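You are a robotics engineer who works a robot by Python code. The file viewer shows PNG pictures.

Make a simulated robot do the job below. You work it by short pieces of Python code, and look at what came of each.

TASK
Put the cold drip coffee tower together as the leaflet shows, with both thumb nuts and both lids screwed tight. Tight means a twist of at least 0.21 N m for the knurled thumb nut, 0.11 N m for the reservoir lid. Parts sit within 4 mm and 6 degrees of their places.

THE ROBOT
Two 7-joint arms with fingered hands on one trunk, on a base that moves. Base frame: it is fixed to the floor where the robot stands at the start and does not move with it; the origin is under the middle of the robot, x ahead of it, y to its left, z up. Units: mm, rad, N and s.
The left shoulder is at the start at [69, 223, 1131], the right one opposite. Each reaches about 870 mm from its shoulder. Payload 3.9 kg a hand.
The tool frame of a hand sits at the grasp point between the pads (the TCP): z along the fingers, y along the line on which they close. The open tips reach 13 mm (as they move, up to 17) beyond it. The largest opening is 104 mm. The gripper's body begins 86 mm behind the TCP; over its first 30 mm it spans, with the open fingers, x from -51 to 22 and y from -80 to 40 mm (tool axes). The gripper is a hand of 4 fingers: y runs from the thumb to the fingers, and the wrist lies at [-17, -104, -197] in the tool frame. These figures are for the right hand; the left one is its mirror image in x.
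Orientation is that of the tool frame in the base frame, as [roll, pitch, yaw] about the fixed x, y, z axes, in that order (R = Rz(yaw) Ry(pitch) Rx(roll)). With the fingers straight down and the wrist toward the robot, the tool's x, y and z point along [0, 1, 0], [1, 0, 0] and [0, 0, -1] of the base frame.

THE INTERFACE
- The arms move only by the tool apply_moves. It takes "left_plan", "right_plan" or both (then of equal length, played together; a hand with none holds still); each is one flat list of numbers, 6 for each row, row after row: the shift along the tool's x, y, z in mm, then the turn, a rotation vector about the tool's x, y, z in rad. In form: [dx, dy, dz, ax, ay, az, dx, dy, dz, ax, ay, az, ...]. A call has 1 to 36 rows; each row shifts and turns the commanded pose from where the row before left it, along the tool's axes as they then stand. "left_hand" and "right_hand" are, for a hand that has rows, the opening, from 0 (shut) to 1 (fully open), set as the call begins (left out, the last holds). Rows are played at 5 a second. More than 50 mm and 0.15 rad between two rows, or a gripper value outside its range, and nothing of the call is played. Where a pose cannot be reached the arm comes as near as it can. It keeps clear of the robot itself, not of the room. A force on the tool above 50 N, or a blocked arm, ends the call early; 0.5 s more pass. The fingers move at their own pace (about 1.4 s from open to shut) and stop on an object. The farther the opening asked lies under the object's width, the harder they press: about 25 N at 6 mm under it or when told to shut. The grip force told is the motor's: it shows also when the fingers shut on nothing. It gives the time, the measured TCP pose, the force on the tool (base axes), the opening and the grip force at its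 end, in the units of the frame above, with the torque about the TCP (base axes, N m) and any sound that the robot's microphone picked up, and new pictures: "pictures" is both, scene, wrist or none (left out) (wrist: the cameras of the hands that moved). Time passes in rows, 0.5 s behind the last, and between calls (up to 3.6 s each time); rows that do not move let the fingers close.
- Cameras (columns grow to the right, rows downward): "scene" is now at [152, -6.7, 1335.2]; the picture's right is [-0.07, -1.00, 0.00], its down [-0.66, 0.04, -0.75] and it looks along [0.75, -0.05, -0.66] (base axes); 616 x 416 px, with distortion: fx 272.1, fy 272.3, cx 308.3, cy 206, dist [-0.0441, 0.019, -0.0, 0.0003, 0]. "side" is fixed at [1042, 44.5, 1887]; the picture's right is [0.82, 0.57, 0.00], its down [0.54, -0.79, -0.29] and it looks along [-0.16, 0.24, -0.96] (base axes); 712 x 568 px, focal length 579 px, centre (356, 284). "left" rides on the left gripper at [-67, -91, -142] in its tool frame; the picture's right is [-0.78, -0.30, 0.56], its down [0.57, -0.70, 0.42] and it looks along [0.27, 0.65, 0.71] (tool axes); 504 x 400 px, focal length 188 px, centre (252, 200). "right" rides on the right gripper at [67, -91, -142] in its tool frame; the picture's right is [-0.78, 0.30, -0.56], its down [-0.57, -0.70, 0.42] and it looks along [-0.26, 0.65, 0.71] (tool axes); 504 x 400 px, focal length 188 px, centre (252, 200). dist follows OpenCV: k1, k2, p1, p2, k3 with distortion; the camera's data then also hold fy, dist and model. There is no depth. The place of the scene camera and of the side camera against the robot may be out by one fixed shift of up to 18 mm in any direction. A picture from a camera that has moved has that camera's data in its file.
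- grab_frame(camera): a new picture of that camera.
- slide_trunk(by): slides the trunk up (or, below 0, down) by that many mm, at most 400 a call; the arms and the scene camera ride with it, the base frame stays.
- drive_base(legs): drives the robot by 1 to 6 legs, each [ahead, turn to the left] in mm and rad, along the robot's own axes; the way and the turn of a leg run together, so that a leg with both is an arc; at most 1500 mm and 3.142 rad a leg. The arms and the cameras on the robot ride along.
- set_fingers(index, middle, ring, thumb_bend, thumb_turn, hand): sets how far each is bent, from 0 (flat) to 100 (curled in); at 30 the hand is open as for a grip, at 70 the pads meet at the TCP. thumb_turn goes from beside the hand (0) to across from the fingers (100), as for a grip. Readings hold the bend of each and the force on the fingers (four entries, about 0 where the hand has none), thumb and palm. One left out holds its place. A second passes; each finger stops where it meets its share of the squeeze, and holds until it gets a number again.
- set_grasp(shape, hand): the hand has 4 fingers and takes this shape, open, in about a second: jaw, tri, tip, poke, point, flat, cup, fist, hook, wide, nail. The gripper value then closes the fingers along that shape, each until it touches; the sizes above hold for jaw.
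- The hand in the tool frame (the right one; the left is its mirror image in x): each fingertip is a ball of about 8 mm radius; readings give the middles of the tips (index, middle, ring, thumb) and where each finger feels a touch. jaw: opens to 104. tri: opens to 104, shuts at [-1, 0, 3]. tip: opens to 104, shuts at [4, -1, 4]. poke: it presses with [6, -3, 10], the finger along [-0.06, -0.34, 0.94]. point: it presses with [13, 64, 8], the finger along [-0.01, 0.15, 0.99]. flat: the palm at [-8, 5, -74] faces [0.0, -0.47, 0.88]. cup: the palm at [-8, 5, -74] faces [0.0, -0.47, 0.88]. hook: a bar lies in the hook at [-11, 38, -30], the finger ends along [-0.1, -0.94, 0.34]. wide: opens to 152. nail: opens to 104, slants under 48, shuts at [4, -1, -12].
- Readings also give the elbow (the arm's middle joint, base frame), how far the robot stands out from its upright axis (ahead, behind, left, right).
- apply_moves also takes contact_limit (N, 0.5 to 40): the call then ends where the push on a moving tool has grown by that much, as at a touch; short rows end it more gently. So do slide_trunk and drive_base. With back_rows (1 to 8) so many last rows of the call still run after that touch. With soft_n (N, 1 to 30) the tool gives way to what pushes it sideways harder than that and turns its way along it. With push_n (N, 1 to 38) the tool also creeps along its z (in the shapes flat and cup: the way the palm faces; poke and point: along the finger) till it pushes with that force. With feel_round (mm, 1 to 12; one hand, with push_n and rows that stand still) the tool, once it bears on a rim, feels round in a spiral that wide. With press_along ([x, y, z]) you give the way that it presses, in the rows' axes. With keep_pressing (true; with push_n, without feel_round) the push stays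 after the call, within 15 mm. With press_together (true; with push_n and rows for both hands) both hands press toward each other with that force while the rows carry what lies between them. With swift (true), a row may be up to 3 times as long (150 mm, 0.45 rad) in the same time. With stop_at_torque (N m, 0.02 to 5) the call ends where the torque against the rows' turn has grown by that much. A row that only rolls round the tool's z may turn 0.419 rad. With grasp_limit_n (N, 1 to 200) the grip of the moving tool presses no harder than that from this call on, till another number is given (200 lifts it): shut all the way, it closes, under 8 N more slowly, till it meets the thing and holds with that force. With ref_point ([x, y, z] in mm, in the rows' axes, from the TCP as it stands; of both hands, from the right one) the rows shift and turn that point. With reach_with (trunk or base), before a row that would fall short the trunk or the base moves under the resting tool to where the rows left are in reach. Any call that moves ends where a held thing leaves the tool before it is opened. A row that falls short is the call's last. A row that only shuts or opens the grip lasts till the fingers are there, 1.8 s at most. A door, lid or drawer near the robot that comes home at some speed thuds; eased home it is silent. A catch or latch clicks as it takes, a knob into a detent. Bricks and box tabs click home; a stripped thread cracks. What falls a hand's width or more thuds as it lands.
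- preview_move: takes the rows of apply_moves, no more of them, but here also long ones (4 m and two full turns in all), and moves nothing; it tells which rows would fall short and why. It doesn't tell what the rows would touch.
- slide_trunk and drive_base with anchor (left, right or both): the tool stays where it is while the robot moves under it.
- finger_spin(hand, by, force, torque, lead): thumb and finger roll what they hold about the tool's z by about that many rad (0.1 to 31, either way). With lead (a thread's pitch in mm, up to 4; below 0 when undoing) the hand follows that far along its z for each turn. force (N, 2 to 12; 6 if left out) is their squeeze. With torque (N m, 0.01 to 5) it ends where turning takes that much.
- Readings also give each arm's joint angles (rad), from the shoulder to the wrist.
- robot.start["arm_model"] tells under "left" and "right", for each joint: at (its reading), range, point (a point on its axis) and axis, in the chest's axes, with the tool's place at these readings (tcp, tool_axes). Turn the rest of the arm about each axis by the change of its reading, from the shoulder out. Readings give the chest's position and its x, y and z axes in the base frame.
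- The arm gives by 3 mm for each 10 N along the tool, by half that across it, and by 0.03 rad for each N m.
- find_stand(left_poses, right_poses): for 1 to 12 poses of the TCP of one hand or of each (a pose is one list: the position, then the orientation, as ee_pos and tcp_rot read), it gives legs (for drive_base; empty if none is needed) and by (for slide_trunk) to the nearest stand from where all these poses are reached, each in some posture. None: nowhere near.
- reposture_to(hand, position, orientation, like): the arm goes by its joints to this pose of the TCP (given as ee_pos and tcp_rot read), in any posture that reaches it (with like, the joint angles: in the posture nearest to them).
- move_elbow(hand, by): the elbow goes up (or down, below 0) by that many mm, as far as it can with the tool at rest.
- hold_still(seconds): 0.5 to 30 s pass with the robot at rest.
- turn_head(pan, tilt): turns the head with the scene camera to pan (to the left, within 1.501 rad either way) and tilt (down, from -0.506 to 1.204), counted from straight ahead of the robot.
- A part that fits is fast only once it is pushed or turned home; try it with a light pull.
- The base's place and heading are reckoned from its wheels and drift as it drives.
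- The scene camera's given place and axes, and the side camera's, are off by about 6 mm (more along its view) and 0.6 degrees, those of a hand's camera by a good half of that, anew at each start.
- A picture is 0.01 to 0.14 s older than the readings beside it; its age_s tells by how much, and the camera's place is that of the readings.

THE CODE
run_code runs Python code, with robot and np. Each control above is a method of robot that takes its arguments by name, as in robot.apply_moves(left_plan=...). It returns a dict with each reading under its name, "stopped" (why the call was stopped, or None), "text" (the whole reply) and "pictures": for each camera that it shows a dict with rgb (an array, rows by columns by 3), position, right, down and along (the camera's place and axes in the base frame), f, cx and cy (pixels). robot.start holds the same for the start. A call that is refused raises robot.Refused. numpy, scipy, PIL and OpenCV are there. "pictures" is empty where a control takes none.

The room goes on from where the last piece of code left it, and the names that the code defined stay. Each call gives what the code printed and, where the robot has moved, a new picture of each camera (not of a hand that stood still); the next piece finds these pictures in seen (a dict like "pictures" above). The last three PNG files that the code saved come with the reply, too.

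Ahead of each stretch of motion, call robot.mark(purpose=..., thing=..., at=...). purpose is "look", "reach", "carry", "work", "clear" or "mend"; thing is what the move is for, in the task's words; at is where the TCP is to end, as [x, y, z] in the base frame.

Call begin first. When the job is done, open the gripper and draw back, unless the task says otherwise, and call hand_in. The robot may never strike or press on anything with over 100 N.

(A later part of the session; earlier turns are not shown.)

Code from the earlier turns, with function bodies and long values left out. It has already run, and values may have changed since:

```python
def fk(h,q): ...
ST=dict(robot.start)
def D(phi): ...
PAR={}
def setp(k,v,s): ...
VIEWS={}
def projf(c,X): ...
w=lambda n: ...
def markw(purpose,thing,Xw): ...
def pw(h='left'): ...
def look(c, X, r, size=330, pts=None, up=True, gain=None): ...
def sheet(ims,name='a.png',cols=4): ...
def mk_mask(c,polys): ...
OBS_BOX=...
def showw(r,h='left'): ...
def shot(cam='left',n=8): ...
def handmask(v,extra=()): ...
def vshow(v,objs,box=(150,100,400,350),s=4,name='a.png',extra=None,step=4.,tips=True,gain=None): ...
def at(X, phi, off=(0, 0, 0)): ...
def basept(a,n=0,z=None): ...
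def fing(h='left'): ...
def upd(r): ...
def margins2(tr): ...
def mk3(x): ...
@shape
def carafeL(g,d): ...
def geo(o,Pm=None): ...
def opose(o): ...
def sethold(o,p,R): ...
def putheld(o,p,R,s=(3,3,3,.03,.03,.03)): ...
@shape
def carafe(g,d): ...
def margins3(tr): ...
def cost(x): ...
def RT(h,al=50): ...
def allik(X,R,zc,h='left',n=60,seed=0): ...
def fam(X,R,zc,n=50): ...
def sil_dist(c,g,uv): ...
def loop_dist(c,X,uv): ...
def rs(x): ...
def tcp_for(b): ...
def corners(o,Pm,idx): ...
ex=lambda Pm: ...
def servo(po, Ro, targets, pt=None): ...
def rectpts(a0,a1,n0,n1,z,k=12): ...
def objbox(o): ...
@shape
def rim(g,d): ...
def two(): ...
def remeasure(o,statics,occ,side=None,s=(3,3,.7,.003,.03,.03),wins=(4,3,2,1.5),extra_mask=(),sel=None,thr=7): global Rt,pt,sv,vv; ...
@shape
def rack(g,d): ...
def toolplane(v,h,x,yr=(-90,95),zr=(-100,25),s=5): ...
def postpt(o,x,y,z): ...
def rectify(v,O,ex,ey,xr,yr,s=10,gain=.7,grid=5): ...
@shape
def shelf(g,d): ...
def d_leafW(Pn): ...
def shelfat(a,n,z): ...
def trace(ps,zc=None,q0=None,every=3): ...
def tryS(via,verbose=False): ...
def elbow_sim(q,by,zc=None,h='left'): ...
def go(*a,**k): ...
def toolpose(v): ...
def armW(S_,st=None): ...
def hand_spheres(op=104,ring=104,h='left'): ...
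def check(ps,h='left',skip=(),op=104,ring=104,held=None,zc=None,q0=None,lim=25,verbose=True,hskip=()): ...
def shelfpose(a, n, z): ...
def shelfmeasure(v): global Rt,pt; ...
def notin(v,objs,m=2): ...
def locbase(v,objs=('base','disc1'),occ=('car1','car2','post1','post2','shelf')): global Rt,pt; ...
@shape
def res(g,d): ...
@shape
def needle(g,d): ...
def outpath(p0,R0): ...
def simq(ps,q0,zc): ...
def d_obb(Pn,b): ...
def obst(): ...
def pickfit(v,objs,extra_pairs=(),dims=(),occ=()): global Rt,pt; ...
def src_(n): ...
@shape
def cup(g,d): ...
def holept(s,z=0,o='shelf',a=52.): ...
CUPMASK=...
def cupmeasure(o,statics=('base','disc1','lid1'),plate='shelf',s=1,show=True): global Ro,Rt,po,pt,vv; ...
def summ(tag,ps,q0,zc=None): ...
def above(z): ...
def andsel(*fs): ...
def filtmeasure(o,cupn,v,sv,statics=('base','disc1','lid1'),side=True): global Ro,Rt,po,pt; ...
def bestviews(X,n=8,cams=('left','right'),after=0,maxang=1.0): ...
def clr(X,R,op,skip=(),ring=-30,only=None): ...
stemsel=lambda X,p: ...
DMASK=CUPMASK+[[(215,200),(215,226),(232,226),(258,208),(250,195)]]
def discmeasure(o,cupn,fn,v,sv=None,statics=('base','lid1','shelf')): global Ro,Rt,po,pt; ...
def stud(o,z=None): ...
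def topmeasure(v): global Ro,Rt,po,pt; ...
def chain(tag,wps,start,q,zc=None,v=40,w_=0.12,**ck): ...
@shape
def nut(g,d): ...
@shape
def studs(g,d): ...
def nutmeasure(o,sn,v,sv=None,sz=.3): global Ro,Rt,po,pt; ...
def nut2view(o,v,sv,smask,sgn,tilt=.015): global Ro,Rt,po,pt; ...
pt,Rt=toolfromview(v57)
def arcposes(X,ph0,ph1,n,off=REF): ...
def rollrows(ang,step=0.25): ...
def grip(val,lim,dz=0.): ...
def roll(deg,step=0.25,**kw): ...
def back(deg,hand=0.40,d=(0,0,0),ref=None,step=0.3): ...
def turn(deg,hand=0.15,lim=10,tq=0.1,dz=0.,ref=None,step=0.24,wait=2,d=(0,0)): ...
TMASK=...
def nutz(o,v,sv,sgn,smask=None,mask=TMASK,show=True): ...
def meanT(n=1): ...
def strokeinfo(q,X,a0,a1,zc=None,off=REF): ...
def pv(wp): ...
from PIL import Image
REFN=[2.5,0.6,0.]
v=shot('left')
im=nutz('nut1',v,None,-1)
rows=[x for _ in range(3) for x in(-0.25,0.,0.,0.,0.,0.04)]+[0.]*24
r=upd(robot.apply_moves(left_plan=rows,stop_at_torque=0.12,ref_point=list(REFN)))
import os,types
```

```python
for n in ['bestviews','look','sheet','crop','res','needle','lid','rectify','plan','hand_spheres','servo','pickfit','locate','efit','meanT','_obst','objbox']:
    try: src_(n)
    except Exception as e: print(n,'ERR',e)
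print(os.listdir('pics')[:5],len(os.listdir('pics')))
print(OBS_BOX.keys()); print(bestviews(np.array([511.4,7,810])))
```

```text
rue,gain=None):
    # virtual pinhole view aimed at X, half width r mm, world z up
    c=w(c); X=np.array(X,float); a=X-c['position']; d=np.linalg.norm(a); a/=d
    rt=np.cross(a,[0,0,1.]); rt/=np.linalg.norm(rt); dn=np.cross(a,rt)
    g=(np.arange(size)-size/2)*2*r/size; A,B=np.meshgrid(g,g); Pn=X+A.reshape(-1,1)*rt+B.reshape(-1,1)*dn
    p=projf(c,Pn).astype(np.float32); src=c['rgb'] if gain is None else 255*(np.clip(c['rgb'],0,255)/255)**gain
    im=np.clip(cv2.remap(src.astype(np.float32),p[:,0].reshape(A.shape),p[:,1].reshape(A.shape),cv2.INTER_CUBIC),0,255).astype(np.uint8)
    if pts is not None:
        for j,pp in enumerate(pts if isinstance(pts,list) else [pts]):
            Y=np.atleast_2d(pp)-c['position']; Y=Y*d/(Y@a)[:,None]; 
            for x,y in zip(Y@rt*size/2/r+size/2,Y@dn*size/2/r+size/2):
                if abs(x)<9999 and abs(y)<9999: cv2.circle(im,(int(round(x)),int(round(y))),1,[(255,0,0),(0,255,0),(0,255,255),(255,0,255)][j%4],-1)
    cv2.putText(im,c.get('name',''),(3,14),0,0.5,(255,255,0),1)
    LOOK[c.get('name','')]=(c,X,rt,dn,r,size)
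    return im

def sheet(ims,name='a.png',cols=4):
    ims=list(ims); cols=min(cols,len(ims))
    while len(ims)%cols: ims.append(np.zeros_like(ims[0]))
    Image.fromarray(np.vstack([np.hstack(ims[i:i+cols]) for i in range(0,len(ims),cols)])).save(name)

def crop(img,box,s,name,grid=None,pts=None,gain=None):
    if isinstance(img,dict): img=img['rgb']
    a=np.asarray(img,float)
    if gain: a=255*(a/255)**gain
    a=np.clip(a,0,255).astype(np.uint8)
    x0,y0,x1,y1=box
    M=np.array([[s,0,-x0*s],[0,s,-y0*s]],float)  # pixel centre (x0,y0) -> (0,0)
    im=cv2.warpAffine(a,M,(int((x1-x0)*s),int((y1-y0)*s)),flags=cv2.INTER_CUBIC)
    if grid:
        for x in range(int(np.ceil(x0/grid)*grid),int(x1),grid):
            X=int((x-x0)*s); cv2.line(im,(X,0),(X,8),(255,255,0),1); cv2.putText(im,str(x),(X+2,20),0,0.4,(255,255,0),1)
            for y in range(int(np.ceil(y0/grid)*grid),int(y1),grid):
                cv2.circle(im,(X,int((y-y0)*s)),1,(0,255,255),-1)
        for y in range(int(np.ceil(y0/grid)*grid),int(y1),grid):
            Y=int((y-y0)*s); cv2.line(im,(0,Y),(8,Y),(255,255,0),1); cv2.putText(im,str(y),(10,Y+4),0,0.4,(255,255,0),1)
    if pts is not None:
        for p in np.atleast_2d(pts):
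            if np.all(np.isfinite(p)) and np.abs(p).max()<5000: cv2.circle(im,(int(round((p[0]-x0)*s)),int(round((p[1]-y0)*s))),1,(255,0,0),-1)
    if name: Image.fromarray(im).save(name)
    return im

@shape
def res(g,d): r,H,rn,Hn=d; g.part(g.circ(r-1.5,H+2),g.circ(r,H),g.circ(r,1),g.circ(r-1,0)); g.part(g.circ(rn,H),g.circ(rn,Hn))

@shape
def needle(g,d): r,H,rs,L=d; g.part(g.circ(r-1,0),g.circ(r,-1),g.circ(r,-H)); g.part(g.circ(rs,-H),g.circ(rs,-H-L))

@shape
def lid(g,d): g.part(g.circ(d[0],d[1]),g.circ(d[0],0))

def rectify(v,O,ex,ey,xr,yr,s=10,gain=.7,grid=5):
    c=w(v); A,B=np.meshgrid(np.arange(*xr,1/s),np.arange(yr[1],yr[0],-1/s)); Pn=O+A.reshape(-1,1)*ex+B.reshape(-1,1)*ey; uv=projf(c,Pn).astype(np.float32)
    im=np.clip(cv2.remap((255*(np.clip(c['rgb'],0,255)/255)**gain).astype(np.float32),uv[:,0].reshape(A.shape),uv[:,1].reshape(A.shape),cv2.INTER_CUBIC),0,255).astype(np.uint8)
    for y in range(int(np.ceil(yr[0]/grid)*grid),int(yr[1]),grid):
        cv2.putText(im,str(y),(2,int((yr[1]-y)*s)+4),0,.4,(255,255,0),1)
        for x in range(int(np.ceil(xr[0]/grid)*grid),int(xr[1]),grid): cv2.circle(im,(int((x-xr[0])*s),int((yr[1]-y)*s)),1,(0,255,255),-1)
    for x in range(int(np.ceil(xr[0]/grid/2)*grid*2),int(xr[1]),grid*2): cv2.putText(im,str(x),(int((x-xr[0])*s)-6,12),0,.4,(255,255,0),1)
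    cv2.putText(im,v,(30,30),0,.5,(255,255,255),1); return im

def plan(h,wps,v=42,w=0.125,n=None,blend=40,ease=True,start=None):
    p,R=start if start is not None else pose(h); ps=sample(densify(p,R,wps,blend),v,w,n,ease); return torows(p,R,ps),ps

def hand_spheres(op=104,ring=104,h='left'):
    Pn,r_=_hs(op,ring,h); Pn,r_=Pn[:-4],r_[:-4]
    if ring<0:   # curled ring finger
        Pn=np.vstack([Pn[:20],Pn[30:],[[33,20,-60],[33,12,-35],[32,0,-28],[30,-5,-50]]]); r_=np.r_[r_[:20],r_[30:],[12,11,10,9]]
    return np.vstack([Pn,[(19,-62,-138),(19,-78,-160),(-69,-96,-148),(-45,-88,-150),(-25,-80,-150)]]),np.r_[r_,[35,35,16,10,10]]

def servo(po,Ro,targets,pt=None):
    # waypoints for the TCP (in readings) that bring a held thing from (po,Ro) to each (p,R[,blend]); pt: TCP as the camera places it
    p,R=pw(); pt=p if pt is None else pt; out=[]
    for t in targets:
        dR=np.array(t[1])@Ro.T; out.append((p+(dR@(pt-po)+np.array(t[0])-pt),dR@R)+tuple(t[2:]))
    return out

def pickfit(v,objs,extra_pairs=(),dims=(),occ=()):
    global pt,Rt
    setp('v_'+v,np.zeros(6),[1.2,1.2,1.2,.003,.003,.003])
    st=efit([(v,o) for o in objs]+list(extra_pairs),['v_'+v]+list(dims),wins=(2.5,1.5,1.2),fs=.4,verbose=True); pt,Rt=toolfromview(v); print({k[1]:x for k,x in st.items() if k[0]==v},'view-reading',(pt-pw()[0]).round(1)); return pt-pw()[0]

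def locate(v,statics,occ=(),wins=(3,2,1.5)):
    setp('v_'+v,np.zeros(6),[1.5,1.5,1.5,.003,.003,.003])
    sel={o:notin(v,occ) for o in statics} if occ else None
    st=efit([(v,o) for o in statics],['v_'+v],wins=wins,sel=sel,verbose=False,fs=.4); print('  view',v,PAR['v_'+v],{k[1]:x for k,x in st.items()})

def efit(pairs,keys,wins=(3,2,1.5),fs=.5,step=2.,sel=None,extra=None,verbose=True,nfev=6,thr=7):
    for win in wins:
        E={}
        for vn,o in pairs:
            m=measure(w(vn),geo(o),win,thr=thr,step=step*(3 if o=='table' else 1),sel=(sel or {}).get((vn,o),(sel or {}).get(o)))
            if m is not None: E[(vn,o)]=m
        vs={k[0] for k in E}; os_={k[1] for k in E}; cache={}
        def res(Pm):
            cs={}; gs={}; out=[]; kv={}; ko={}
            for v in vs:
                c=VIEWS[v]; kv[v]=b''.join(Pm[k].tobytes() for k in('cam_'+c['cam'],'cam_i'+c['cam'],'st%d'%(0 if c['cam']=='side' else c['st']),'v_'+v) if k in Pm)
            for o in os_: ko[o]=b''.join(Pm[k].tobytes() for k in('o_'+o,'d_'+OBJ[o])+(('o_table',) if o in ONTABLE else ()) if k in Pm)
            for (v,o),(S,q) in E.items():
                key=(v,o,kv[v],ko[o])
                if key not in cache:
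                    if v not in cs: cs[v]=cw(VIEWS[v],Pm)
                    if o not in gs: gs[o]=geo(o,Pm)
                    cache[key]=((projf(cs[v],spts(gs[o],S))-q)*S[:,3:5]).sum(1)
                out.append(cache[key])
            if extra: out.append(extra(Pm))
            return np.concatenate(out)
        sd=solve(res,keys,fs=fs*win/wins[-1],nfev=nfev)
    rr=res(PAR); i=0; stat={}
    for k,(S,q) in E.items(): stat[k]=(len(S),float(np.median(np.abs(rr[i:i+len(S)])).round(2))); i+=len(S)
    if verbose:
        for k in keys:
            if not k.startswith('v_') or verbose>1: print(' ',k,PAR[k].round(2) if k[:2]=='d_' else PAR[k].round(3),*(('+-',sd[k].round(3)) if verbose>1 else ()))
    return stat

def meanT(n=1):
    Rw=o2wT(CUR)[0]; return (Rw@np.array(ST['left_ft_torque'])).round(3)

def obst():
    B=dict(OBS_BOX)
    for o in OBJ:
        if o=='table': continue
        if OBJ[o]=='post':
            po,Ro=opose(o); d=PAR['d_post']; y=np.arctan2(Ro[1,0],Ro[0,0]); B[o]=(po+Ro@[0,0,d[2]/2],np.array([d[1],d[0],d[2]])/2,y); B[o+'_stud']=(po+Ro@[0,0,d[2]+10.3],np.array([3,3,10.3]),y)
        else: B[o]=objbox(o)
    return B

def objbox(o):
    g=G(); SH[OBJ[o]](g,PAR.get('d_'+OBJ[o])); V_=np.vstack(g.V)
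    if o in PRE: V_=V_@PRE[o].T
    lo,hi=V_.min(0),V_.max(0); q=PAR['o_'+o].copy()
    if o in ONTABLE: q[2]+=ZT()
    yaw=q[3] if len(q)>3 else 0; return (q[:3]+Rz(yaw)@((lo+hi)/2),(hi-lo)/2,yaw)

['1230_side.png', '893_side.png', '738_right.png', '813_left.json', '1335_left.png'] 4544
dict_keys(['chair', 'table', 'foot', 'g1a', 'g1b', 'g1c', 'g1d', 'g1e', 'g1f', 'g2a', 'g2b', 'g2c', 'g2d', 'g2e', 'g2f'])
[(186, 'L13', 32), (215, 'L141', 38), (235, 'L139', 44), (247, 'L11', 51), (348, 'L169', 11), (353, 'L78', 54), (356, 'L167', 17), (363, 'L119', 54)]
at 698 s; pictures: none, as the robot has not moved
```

```python
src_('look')
X=np.array([511.4,7,800]); ims=[look(v,X,r=70,size=330,gain=.8) for _,v,_ in bestviews(X)]
sheet(ims,'a.png',4)
X=np.array([415,-6,820]); print(bestviews(X)); ims=[look(v,X,r=70,size=330,gain=.8) for _,v,_ in bestviews(X)]
sheet(ims,'b.png',4)
Xl=np.array([399,500,860.]); print(bestviews(Xl))
```

```text
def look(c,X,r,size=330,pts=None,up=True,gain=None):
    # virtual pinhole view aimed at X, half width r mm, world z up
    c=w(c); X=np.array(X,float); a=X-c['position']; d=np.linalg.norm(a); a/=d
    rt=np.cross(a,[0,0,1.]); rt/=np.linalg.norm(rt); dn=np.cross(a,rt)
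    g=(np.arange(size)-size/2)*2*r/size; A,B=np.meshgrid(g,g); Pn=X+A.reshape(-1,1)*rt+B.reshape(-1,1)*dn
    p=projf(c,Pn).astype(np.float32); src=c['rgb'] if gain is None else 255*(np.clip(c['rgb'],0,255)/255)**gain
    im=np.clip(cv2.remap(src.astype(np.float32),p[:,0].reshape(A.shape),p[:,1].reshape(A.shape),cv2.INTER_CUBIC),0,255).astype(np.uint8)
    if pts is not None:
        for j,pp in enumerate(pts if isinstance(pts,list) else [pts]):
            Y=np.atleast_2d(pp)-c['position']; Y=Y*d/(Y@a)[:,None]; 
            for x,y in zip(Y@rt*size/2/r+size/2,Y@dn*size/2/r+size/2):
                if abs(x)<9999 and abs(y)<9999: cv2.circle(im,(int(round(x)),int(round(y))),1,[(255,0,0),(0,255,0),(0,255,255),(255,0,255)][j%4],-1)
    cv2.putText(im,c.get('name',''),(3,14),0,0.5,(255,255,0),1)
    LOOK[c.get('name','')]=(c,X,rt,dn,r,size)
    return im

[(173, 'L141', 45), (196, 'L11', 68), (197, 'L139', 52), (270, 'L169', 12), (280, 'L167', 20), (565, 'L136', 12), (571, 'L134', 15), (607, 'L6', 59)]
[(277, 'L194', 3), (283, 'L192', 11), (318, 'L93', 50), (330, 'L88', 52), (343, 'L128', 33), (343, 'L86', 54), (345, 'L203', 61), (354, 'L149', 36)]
at 698 s; pictures: a.png, b.png
```

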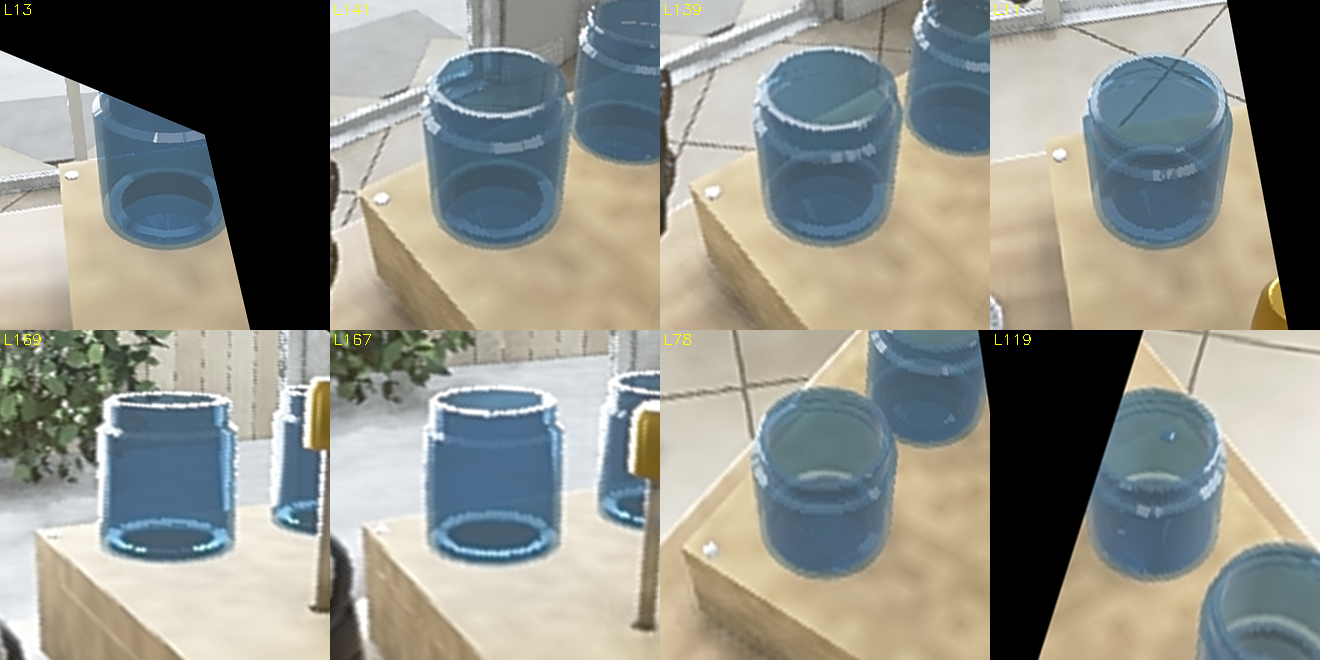

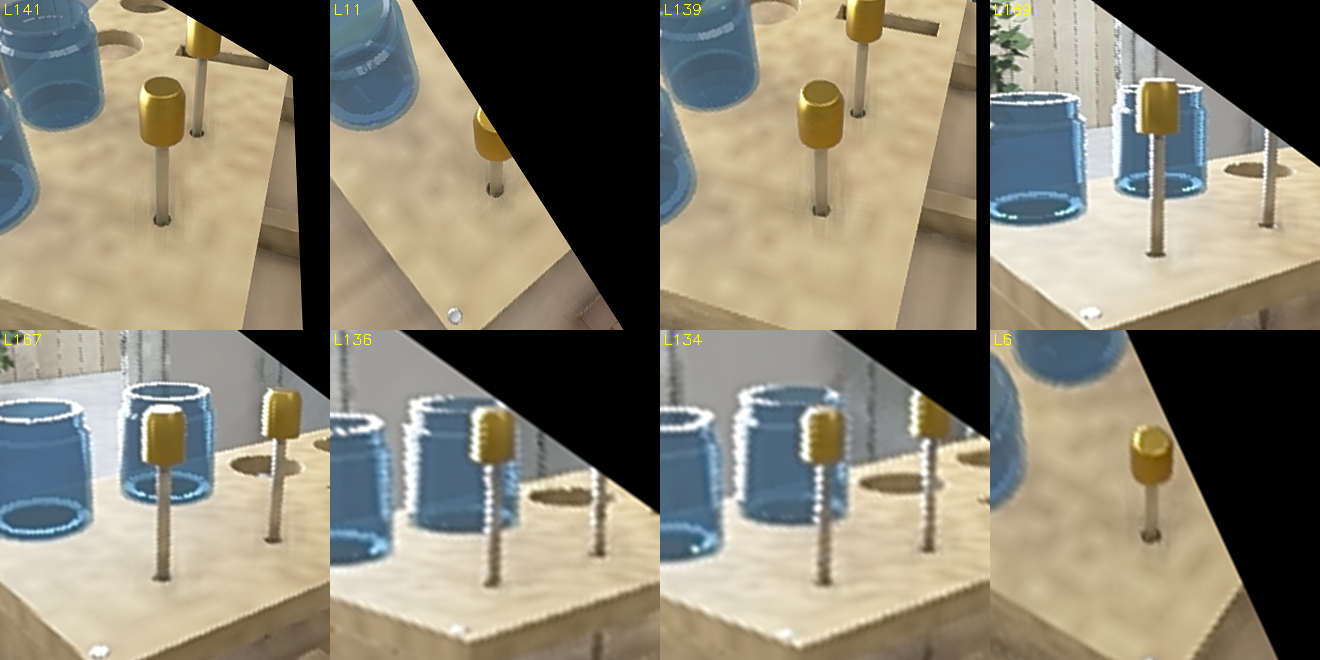

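```python
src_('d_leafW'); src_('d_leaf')
Xl=np.array([420,500,860.]); out=[]
for v in VIEWS:
    try: c=w(v)
    except Exception as e: continue
    if c['position'][0]>480:
        uv=projf(c,Xl[None])[0]; H_,W_=c['rgb'].shape[:2]
        if 0<uv[0]<W_ and 0<uv[1]<H_ and (Xl-c['position'])@c['along']>0 and VIEWS[v]['cam']!='side': out.append((v,c['position'].round(0).tolist(),uv.round(0).tolist()))
print(out)
```

```text
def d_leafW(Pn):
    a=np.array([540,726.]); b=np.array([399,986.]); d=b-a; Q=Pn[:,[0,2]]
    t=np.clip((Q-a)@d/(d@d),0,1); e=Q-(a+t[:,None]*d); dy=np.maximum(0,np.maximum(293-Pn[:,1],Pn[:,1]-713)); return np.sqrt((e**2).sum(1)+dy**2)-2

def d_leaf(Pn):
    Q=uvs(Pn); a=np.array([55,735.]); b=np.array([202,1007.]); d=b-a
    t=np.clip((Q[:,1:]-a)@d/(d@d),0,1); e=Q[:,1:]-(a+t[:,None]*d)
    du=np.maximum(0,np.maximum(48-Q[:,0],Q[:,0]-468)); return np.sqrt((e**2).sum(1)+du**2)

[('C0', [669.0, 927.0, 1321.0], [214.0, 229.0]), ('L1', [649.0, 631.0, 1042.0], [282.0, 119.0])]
at 698 s; pictures: none, as the robot has not moved
```

```python
O_=np.array([540,293,726.]); ey_=np.array([399-540,0,986-726.]); L_=np.linalg.norm(ey_); ey_/=L_; ex_=np.array([0,1.,0])
ims=[rectify(v,O_,ex_,ey_,(-10,430),(-10,L_+10),s=2.6,gain=1.0,grid=1000) for v in('L1','C0')]
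Image.fromarray(ims[0]).save('a.png'); Image.fromarray(ims[1]).save('b.png')
print([k for k in VIEWS][:30])
```

```text
['S0', 'C0', 'L0', 'R0', 'L1', 'R1', 'C2', 'R2', 'C3', 'R3', 'L3', 'C4', 'R4', 'L4', 'C5', 'R5', 'L5', 'C6', 'R6', 'L6', 'L11', 'C12', 'L13', 'S15', 'L16', 'S17', 'L18', 'L19', 'L20', 'S21']
at 698 s; pictures: a.png, b.png
```

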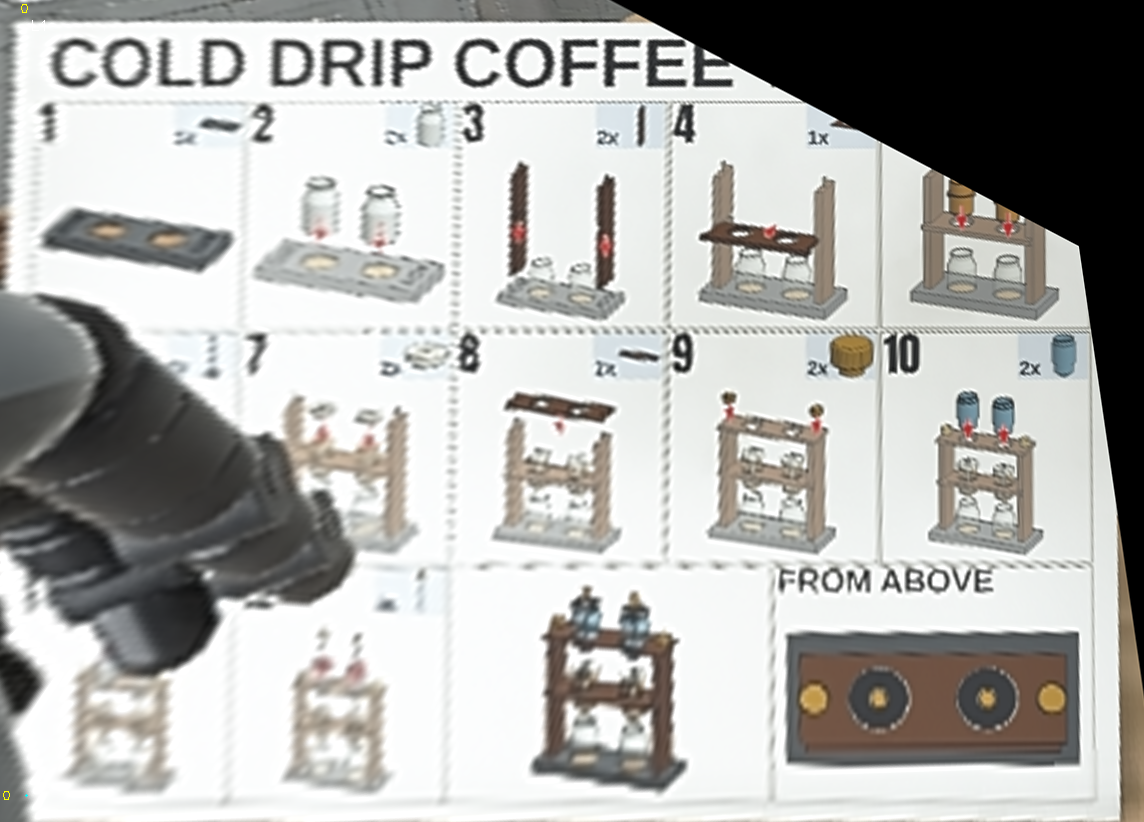

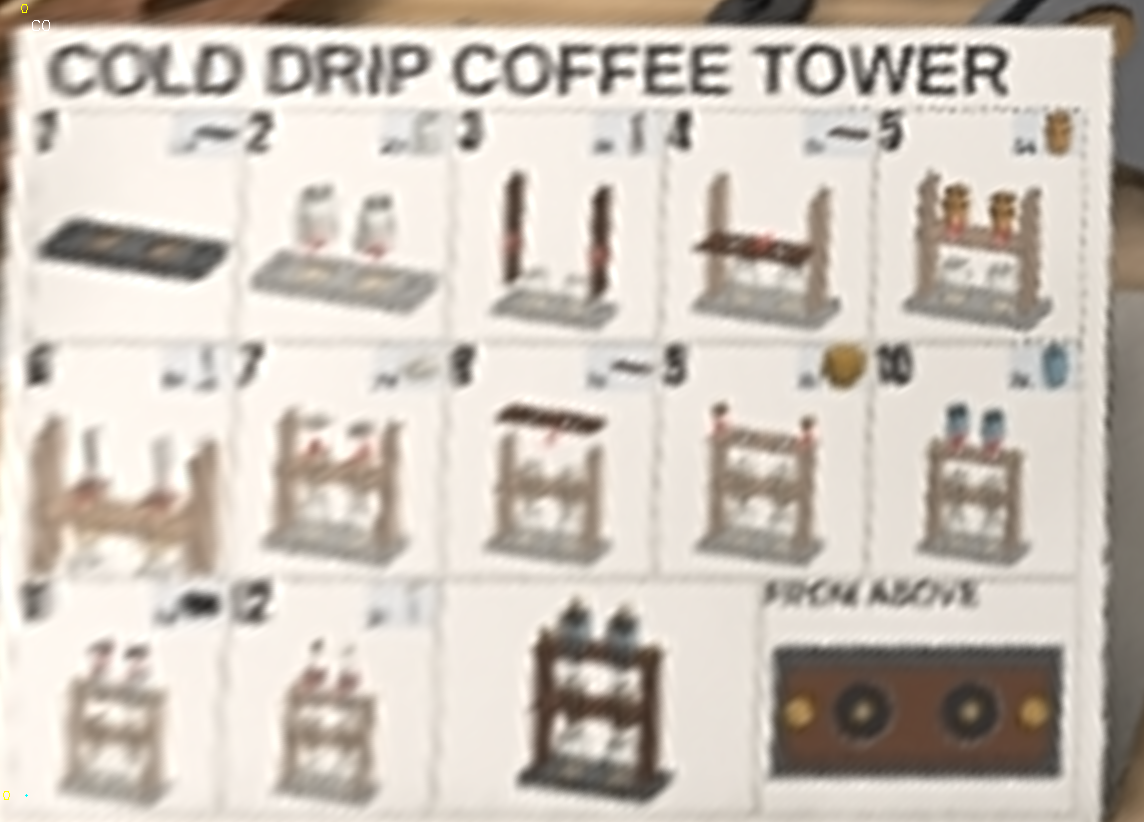

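```python
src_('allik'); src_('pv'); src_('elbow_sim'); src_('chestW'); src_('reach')
q=np.array(ST['left_joint angles']); zc=ST['chest position'][2]
_,_,pts,axs=fk('left',np.zeros(7)); print(np.round(pts)); 
```

```text
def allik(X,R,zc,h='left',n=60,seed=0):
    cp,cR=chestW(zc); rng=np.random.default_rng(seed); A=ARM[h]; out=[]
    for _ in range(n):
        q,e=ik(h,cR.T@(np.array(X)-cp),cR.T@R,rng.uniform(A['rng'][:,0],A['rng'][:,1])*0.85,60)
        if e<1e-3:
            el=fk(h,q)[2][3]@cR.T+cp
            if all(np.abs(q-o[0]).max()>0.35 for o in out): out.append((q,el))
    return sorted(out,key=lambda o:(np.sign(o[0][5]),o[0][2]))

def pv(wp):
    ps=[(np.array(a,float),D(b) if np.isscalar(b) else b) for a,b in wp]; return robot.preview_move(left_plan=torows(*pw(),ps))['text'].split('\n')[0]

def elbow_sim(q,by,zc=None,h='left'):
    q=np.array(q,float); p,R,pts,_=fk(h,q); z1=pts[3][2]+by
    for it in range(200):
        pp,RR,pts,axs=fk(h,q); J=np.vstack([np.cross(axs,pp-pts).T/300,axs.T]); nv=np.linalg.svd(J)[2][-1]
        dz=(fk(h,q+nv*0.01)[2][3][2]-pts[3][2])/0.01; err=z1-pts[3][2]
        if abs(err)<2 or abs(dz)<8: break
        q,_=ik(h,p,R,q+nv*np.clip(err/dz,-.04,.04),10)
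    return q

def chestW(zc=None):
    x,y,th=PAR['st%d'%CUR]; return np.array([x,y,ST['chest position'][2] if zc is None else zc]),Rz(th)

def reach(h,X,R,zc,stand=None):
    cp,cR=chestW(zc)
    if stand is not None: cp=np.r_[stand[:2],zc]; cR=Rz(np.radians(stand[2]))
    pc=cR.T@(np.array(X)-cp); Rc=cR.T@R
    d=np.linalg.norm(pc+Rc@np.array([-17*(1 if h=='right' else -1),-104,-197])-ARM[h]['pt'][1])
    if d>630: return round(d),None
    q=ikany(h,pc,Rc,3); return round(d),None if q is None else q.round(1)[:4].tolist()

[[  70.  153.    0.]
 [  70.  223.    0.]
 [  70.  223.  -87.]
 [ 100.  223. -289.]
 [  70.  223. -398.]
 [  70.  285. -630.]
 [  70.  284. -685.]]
at 698 s; pictures: none, as the robot has not moved
```

```python
HF=holept(1,o='top'); HN=holept(-1,o='top'); print(HF,HN)
for tag,X,phis in(('res1',[511.4,7,821],(-38,-15)),('res2',[511.7,-79,821],(-38,-25)),('far',HF+[0,0,43],(-38,-16,30)),('near',HN+[0,0,43],(-60,-38,-16,30))):
    for ph in phis:
        s=allik(X,D(ph),1385,n=25); print(tag,ph,len(s))
        for q_,el in s[:6]: print('    ',q_.round(2),el.round(0))
```

```text
[ 245.16   643.235 1002.5  ] [ 216.84   543.165 1002.5  ]
res1 -38 8
     [ 1.27  0.3  -2.34  1.08 -0.4  -0.2   2.51] [ 321.  259. 1291.]
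     [ 1.05  0.41 -1.99  1.18  0.08 -0.31  1.63] [ 293.  300. 1248.]
     [ 0.92  0.44 -1.78  1.21  0.22 -0.38  1.28] [ 272.  312. 1223.]
     [ 0.19 -0.28 -0.28  1.15  0.04 -0.79 -0.42] [ 114.  152. 1119.]
     [ 1.17  0.35 -1.9   1.   -2.18  0.23 -2.34] [ 313.  271. 1276.]
     [ 0.76  0.4  -1.24  1.01 -2.27  0.45 -2.97] [ 250.  309. 1196.]
res1 -15 3
     [ 1.04  0.37 -1.98  1.25  0.18 -0.66  1.87] [ 292.  287. 1242.]
     [ 0.12 -0.37 -0.27  1.09 -0.46 -0.68  0.2 ] [  95.  127. 1123.]
     [ 1.41  0.12 -2.25  1.06 -2.46  0.48 -1.25] [ 328.  195. 1318.]
res2 -38 6
     [ 1.29  0.05 -2.41  0.94 -0.   -0.21  2.31] [ 313.  190. 1278.]
     [ 1.09  0.16 -2.04  1.01  0.28 -0.35  1.59] [ 296.  226. 1240.]
     [ 0.31 -0.37 -0.36  0.89 -0.12 -0.67 -0.16] [ 139.  122. 1139.]
     [ 1.37 -0.06 -2.39  0.72 -1.7   0.1  -2.19] [ 311.  154. 1294.]
     [ 0.75  0.13 -1.09  0.81 -2.45  0.51 -2.97] [ 248.  233. 1181.]
     [ 0.52 -0.01 -0.62  0.84 -2.72  0.61  2.97] [ 199.  211. 1144.]
res2 -25 3
     [ 1.14  0.11 -2.13  1.03  0.32 -0.51  1.85] [ 300.  211. 1249.]
     [ 0.29 -0.37 -0.43  0.86 -0.39 -0.64  0.29] [ 132.  121. 1137.]
     [ 0.75  0.11 -1.1   0.88 -2.77  0.64 -2.49] [ 247.  229. 1180.]
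far -38 11
     [-0.91  2.1  -0.19  1.29 -2.83 -0.98 -2.08] [  68.  503. 1490.]
     [-1.05  1.58  0.51  1.47  2.53 -0.97 -1.55] [ -46.  517. 1424.]
     [-0.62  1.08  0.63  1.58  1.82 -1.33 -1.25] [ -87.  487. 1289.]
     [-0.11  0.6   0.95  1.59  1.16 -1.9  -1.29] [   9.  420. 1160.]
     [ 1.17  0.67  2.1   1.24 -0.96 -1.92 -2.43] [ 277.  404. 1326.]
     [ 1.39  2.02 -2.54  1.41  0.09  0.92  0.88] [   8.  513. 1468.]
far -16 13
     [-1.12  2.43 -0.44  1.36 -2.04 -0.98 -2.21] [ 142.  470. 1507.]
     [-1.08  1.32  0.65  1.72  2.09 -0.77 -0.98] [-107.  498. 1390.]
     [-0.69  0.91  0.71  1.77  1.59 -1.17 -0.84] [-118.  458. 1263.]
     [-0.15  0.47  0.99  1.77  1.03 -1.74 -0.99] [  -5.  389. 1140.]
     [ 1.3   0.68  2.18  1.42 -0.97 -1.74 -2.24] [ 290.  396. 1355.]
     [ 2.6   1.71  2.54  1.41 -2.68 -0.72 -1.99] [  66.  500. 1519.]
far 30 11
     [ 1.43  2.36 -2.46  1.97  0.22 -0.11  1.53] [ -82.  481. 1474.]
     [-0.89  2.54 -0.67  1.71 -1.45 -0.57 -2.1 ] [ 147.  445. 1544.]
     [-0.53  0.49  0.7   2.05  0.73 -1.21  0.03] [-107.  375. 1167.]
     [-0.03  0.14  1.02  2.02  0.41 -1.54 -0.42] [  36.  305. 1102.]
     [ 0.34  0.05  1.3   1.98  0.15 -1.65 -0.74] [ 140.  280. 1117.]
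     [ 0.81  0.1   1.68  1.91 -0.22 -1.65 -1.15] [ 252.  280. 1190.]
near -60 9
     [-0.59  2.26 -0.52  1.67 -2.83 -0.94 -2.38] [  83.  481. 1533.]
     [-0.8   1.03  0.65  1.9   1.87 -1.4  -1.4 ] [-124.  472. 1300.]
     [-1.12  1.37  0.67  1.85  2.23 -1.1  -1.57] [-100.  501. 1403.]
     [-0.33  0.52  0.83  1.94  1.38 -1.98 -1.37] [ -55.  393. 1154.]
     [ 1.3   0.45  2.15  1.57 -1.23 -1.98 -2.93] [ 315.  340. 1333.]
     [ 1.56  2.22 -2.54  1.66 -0.42  0.97  0.91] [ -45.  500. 1464.]
near -38 11
     [ 1.71  2.49 -2.33  2.    2.27 -0.8  -1.38] [-105.  474. 1442.]
     [-0.02  2.22 -1.02  1.83 -2.83 -0.71 -2.15] [  36.  483. 1540.]
     [-0.94  2.54 -0.55  1.67 -2.11 -1.02 -2.57] [ 154.  446. 1537.]
     [-1.12  1.15  0.72  2.01  1.99 -0.95 -1.15] [-148.  474. 1372.]
     [-0.27  0.32  0.94  2.05  1.17 -1.93 -1.15] [ -40.  345. 1124.]
     [ 1.28  0.42  2.12  1.71 -1.01 -1.98 -2.64] [ 315.  334. 1325.]
near -16 12
     [ 0.44  2.27 -1.44  1.98 -2.83 -0.44 -1.94] [  -5.  477. 1545.]
     [-0.83  2.54 -0.68  1.81 -1.86 -0.88 -2.5 ] [ 143.  443. 1552.]
     [-0.88  0.69  0.71  2.18  1.43 -1.12 -0.68] [-178.  401. 1255.]
     [-0.29  0.17  0.96  2.18  0.99 -1.78 -0.9 ] [ -44.  305. 1112.]
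     [ 1.37  0.44  2.18  1.86 -0.92 -1.84 -2.42] [ 322.  331. 1349.]
     [ 2.69  1.52  2.3   1.79 -2.23 -0.64 -2.41] [  81.  477. 1565.]
near 30 13
     [ 0.13  2.34 -1.43  2.14 -1.14 -0.34 -2.97] [  13.  465. 1566.]
     [-0.58  2.54 -0.9   2.12 -1.13 -0.59 -2.62] [ 114.  436. 1578.]
     [-0.66  0.2   0.61  2.39  0.54 -1.26  0.05] [-141.  287. 1152.]
     [-0.19 -0.17  0.9   2.38  0.32 -1.55 -0.39] [  -1.  211. 1098.]
     [ 0.2  -0.28  1.2   2.35  0.14 -1.66 -0.69] [ 101.  185. 1107.]
     [ 1.6   0.39  2.29  2.16 -0.73 -1.4  -1.97] [ 336.  298. 1408.]
at 698 s; pictures: none, as the robot has not moved
```

```python
p,R=pw(); q=np.array(ST['left_joint angles']); zc=ST['chest position'][2]
ck=dict(op=75,ring=-30)
for phr in(-30,-15):
    print('--- phi',phr)
    wps=[(p+[0,0,28],R,8),(np.array([300,350,1065.]),D(-12)),(np.array([430,130,1010.]),D(phr)),(np.array([511,7,955.]),D(phr))]
    s,q1=chain('out',wps,(p,R),q,zc,v=42,**ck,skip=('nut1',))
    s=(s[0]-[0,0,70],s[1])
    s,q2=chain('down',[(np.array([511.4,7,821.]),D(phr))],s,q1,zc-70,**ck,skip=('res1',))
    for php in(-30,-16,10):
        s2,q3=chain('carry',[(np.array([511.4,7,880.]),D(phr),15),(np.array([420,170,1060.]),D(phr)),(np.array([330,350,1105.]),D(php)),(basept(0,-75,1105)[:2].tolist()+[1105],D(php)),(HF+[0,0,80],D(php))],s,q2,zc-70,v=30,**ck,skip=('res1',))
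```

```text
--- phi -30
out 17 bad 1 maxstep 0.17 q [ 0.28  0.14 -0.77  1.43  0.11 -0.9   0.3 ] minq6 0.54 maxq4 2.42
rows 17 ikfail [0] q [ 0.27  0.13 -0.76  1.43  0.1  -0.9   0.29] min|q6| 0.58 elbow [ 133.  254. 1184.] near {}
down 4 bad 0 maxstep 0.1 q [ 0.3   0.08 -0.79  1.18  0.09 -0.7   0.32] minq6 0.7 maxq4 1.38
rows 4 ikfail [] q [ 0.3   0.08 -0.79  1.18  0.09 -0.7   0.32] min|q6| 0.70 elbow [ 140.  241. 1116.] near {}
carry 30 bad 4 maxstep 0.13 q [-0.47  0.84  0.82  1.7   1.53 -1.55 -1.03] minq6 0.75 maxq4 2.48
rows 30 ikfail [14, 15, 16, 17] q [-0.46  0.83  0.83  1.71  1.52 -1.56 -1.03] min|q6| 0.75 elbow [ -76.  456. 1226.] near {}
carry 30 bad 6 maxstep 0.13 q [-0.5   0.75  0.85  1.82  1.4  -1.45 -0.81] minq6 0.75 maxq4 2.48
rows 30 ikfail [14, 15, 16, 17, 18, 19] q [-0.46  0.72  0.86  1.82  1.37 -1.5  -0.81] min|q6| 0.75 elbow [ -82.  433. 1203.] near {}
carry 30 bad 8 maxstep 0.13 q [-0.45  0.54  0.86  2.    1.02 -1.4  -0.38] minq6 0.75 maxq4 2.48
rows 30 ikfail [13, 14, 15, 16, 17, 18, 19, 20] q [-0.28  0.43  0.94  2.    0.89 -1.55 -0.48] min|q6| 0.75 elbow [ -42.  374. 1141.] near {}
--- phi -15
out 17 bad 1 maxstep 0.17 q [ 0.22  0.03 -0.73  1.39 -0.17 -0.95  0.58] minq6 0.54 maxq4 2.43
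rows 17 ikfail [0] q [ 0.21  0.02 -0.72  1.38 -0.18 -0.95  0.56] min|q6| 0.58 elbow [ 116.  225. 1179.] near {}
down 4 bad 0 maxstep 0.1 q [ 0.25 -0.   -0.75  1.13 -0.22 -0.75  0.66] minq6 0.75 maxq4 1.34
rows 4 ikfail [] q [ 0.25 -0.   -0.75  1.13 -0.22 -0.75  0.66] min|q6| 0.75 elbow [ 126.  217. 1112.] near {}
carry 30 bad 4 maxstep 0.13 q [-0.38  0.77  0.86  1.71  1.44 -1.64 -1.04] minq6 0.8 maxq4 2.48
rows 30 ikfail [14, 15, 16, 17] q [-0.36  0.75  0.87  1.71  1.42 -1.66 -1.05] min|q6| 0.80 elbow [ -56.  444. 1202.] near {}
carry 30 bad 6 maxstep 0.13 q [-0.39  0.67  0.89  1.82  1.3  -1.57 -0.83] minq6 0.8 maxq4 2.48
rows 30 ikfail [14, 15, 16, 17, 18, 19] q [-0.33  0.62  0.92  1.82  1.24 -1.63 -0.85] min|q6| 0.80 elbow [ -53.  418. 1175.] near {}
carry 30 bad 7 maxstep 0.13 q [-0.34  0.47  0.91  2.    0.94 -1.5  -0.44] minq6 0.8 maxq4 2.48
rows 30 ikfail [14, 15, 16, 17, 18, 19, 20] q [-0.19  0.37  0.98  1.99  0.82 -1.63 -0.54] min|q6| 0.80 elbow [ -15.  364. 1130.] near {}
at 698 s; pictures: none, as the robot has not moved
```

```python
p,R=pw(); PH=-25
wps=[(p+[0,0,30],R,8),(np.array([315,360,1068.]),D(-14)),(np.array([440,130,1015.]),D(PH)),(np.array([511,7,955.]),D(PH))]
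markw('clear','thumb nut',p+[0,0,30])
go(wps,hand=0.70,head=2,v=42,chk=dict(op=75,ring=-30,skip=('nut1',)),dry=True)
markw('reach','reservoir',[511,7,885])
r=go(wps,hand=0.70,head=2,v=42)
```

```text
rows 17 ikfail [0] q [ 0.26  0.12 -0.77  1.42  0.02 -0.91  0.41] min|q6| 0.59 elbow [ 130.  251. 1183.] near {}
t 703.6 l p [505.5   3.  955.2] phi -25.6 tilt [-0.3  0.2] F [-0.4  0.   0. ] T [0. 0. 0.] w 71.7 gf 0.1 elb [ 144.  273. 1191.] q [ 0.31  0.21 -0.88  1.45  0.07 -0.91  0.52] zc 1457.3
at 704 s; pictures: scene, left, side
```

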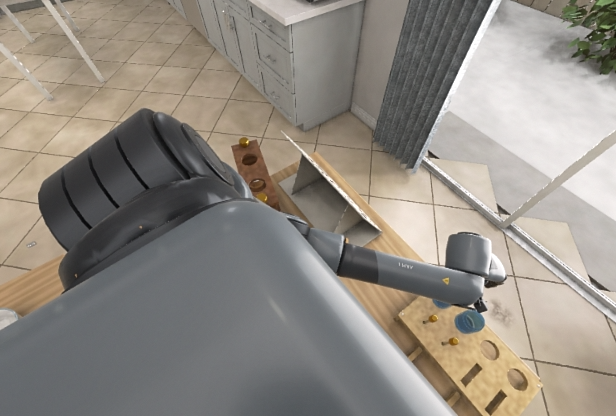

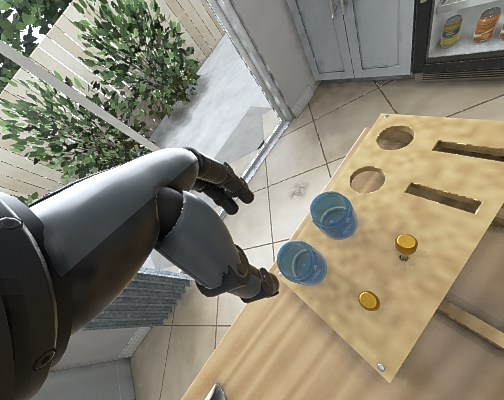

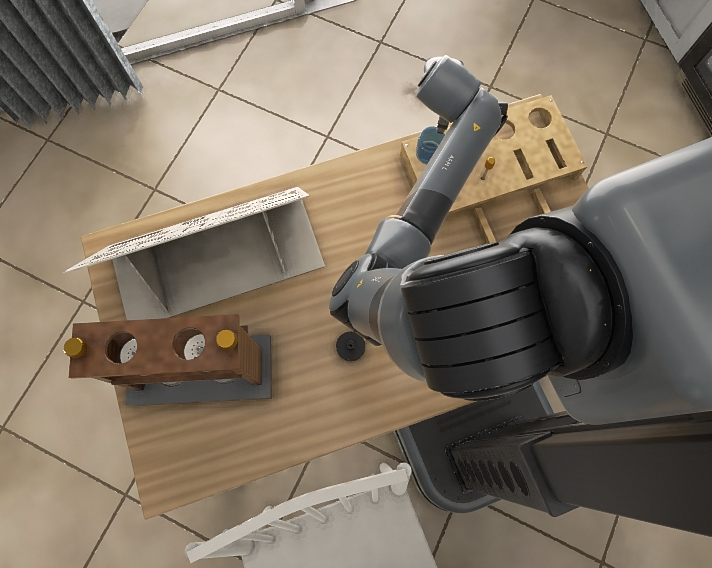

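```python
vA=shot('left'); sA=shot('side')
r=upd(robot.slide_trunk(by=-78)); showw(r)
vB=shot('left')
for v in(vA,vB):
    mk_mask(VIEWS[v],DMASK) if False else None
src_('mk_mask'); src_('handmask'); print(DMASK,CUPMASK,TMASK)
vshow(vB,['res1','res2','nd1','nd2','rack'],box=(170,100,470,400),s=3,name='a.png',gain=.9)
```

```text
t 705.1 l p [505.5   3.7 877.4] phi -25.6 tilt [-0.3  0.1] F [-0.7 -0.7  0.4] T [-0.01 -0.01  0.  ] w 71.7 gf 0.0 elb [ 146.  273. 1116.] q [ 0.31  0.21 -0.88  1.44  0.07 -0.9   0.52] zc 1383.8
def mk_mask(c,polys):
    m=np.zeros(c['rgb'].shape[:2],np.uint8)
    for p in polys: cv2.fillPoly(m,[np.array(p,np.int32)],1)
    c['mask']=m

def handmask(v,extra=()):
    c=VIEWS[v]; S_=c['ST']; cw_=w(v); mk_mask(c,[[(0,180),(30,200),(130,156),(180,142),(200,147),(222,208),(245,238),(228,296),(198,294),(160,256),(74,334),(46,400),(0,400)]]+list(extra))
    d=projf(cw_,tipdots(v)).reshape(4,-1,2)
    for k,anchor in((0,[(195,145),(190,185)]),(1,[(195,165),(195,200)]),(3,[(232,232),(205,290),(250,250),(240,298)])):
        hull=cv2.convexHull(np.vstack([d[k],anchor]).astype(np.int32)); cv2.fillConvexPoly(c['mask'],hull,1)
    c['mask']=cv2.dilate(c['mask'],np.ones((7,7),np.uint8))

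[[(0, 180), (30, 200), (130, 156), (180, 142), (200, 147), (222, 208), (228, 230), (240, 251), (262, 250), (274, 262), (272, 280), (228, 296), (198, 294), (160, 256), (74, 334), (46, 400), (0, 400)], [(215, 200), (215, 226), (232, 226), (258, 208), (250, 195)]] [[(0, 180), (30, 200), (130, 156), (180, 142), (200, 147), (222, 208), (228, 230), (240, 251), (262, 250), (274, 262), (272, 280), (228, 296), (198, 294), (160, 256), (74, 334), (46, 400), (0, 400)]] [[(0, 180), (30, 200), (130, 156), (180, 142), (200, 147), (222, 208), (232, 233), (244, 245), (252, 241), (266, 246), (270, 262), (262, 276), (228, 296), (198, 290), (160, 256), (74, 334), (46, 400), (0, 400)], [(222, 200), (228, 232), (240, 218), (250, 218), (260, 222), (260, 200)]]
at 705 s; pictures: scene, right, left, side, a.png
```

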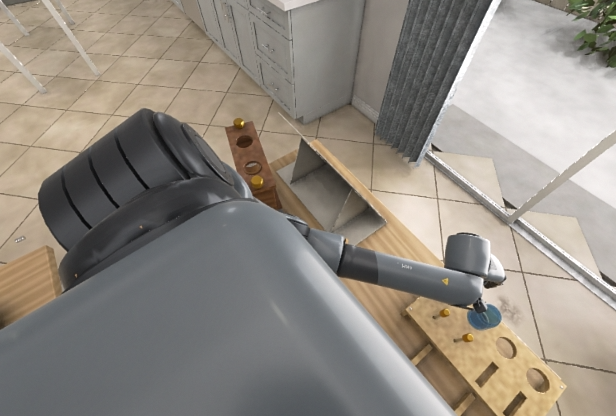

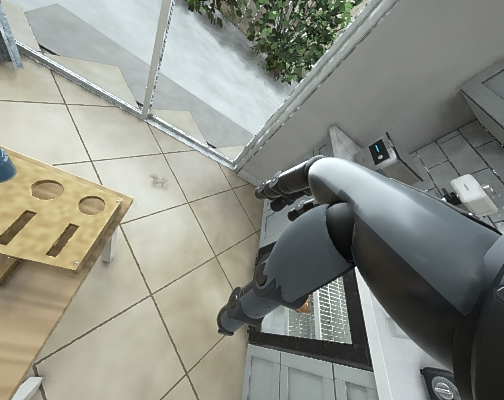

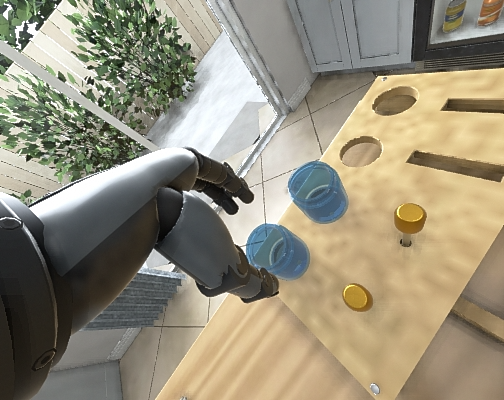

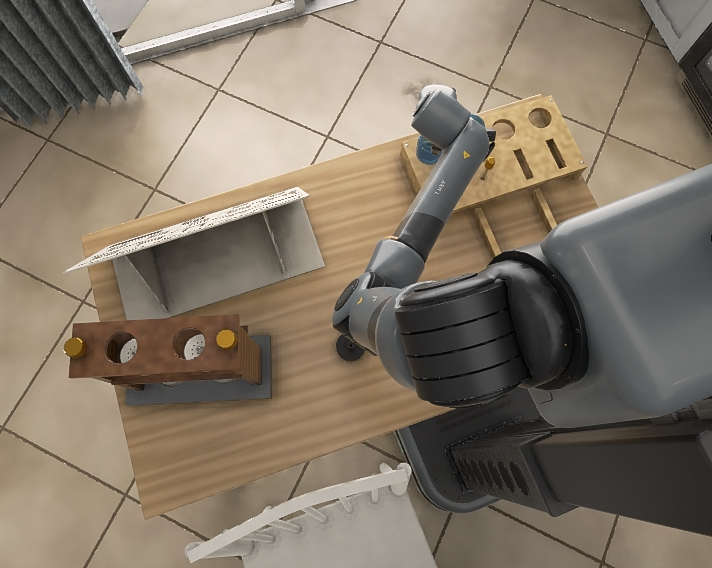

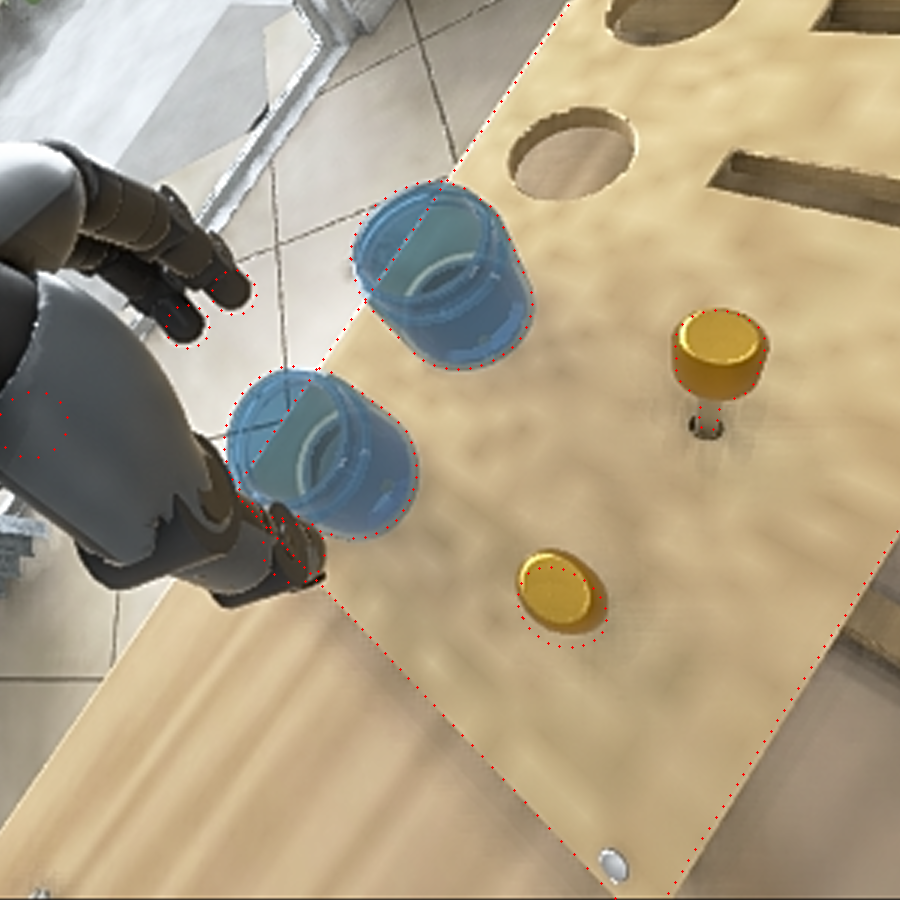

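```python
handmask(vB); handmask(vA)
d=pickfit(vB,['res1','res2','rack'])
p,R=pw(); X=opose('res1')[0]; tgt=at([X[0],X[1],820.5],PH,(0.6,-0.6,0))-d
print(tgt)
markw('reach','reservoir',tgt)
r=go([(tgt+[0,0,32],D(PH),8),(tgt,D(PH))],v=16,contact_limit=None,chk=dict(op=72,ring=-30,skip=('res1',))) if False else go([(tgt+[0,0,32],D(PH),8),(tgt,D(PH))],v=18,chk=dict(op=72,ring=-30,skip=('res1',)))
v=shot('left'); handmask(v); d=pickfit(v,['res2','rack']); print('res in hand',(Rt.T@(opose('res1')[0]-pt)).round(1))
vshow(v,['res1','res2','rack'],box=(170,120,390,340),s=4,name='a.png',gain=.9); fing()
```

```text
{'res1': (59, 0.25), 'res2': (87, 0.29), 'rack': (336, 0.1)} view-reading [1.1 0.4 1. ]
[510.61    5.854 819.5  ]
rows 5 ikfail [] q [ 0.33  0.14 -0.9   1.19  0.02 -0.71  0.56] min|q6| 0.71 elbow [ 148.  253. 1116.] near {}
t 706.5 l p [510.1   5.8 818.4] phi -25.1 tilt [ 0.1 -0.2] F [ 0.5 -0.8  0.3] T [ 0.01 -0.    0.01] w 71.7 gf 0.0 elb [ 153.  262. 1116.] q [ 0.35  0.18 -0.94  1.22  0.04 -0.71  0.61] zc 1380.0
{'res2': (116, 0.38), 'rack': (311, 0.11)} view-reading [1.7 0.5 1.5]
res in hand [ 0.7 -0.8 41.4]
  tips [[-10.6, 43.7, 4.3], [11.6, 43.8, 4.3], [29.1, -6.5, -53.7], [0.1, -44.7, 2.8]] touch None ff [0.0, 0.0, 0.1, 0.1, 0.0, 0.1] bend [42.0, 42.0, 95.0, 43.0, 99.0]
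at 706 s; pictures: scene, left, side, a.png
```

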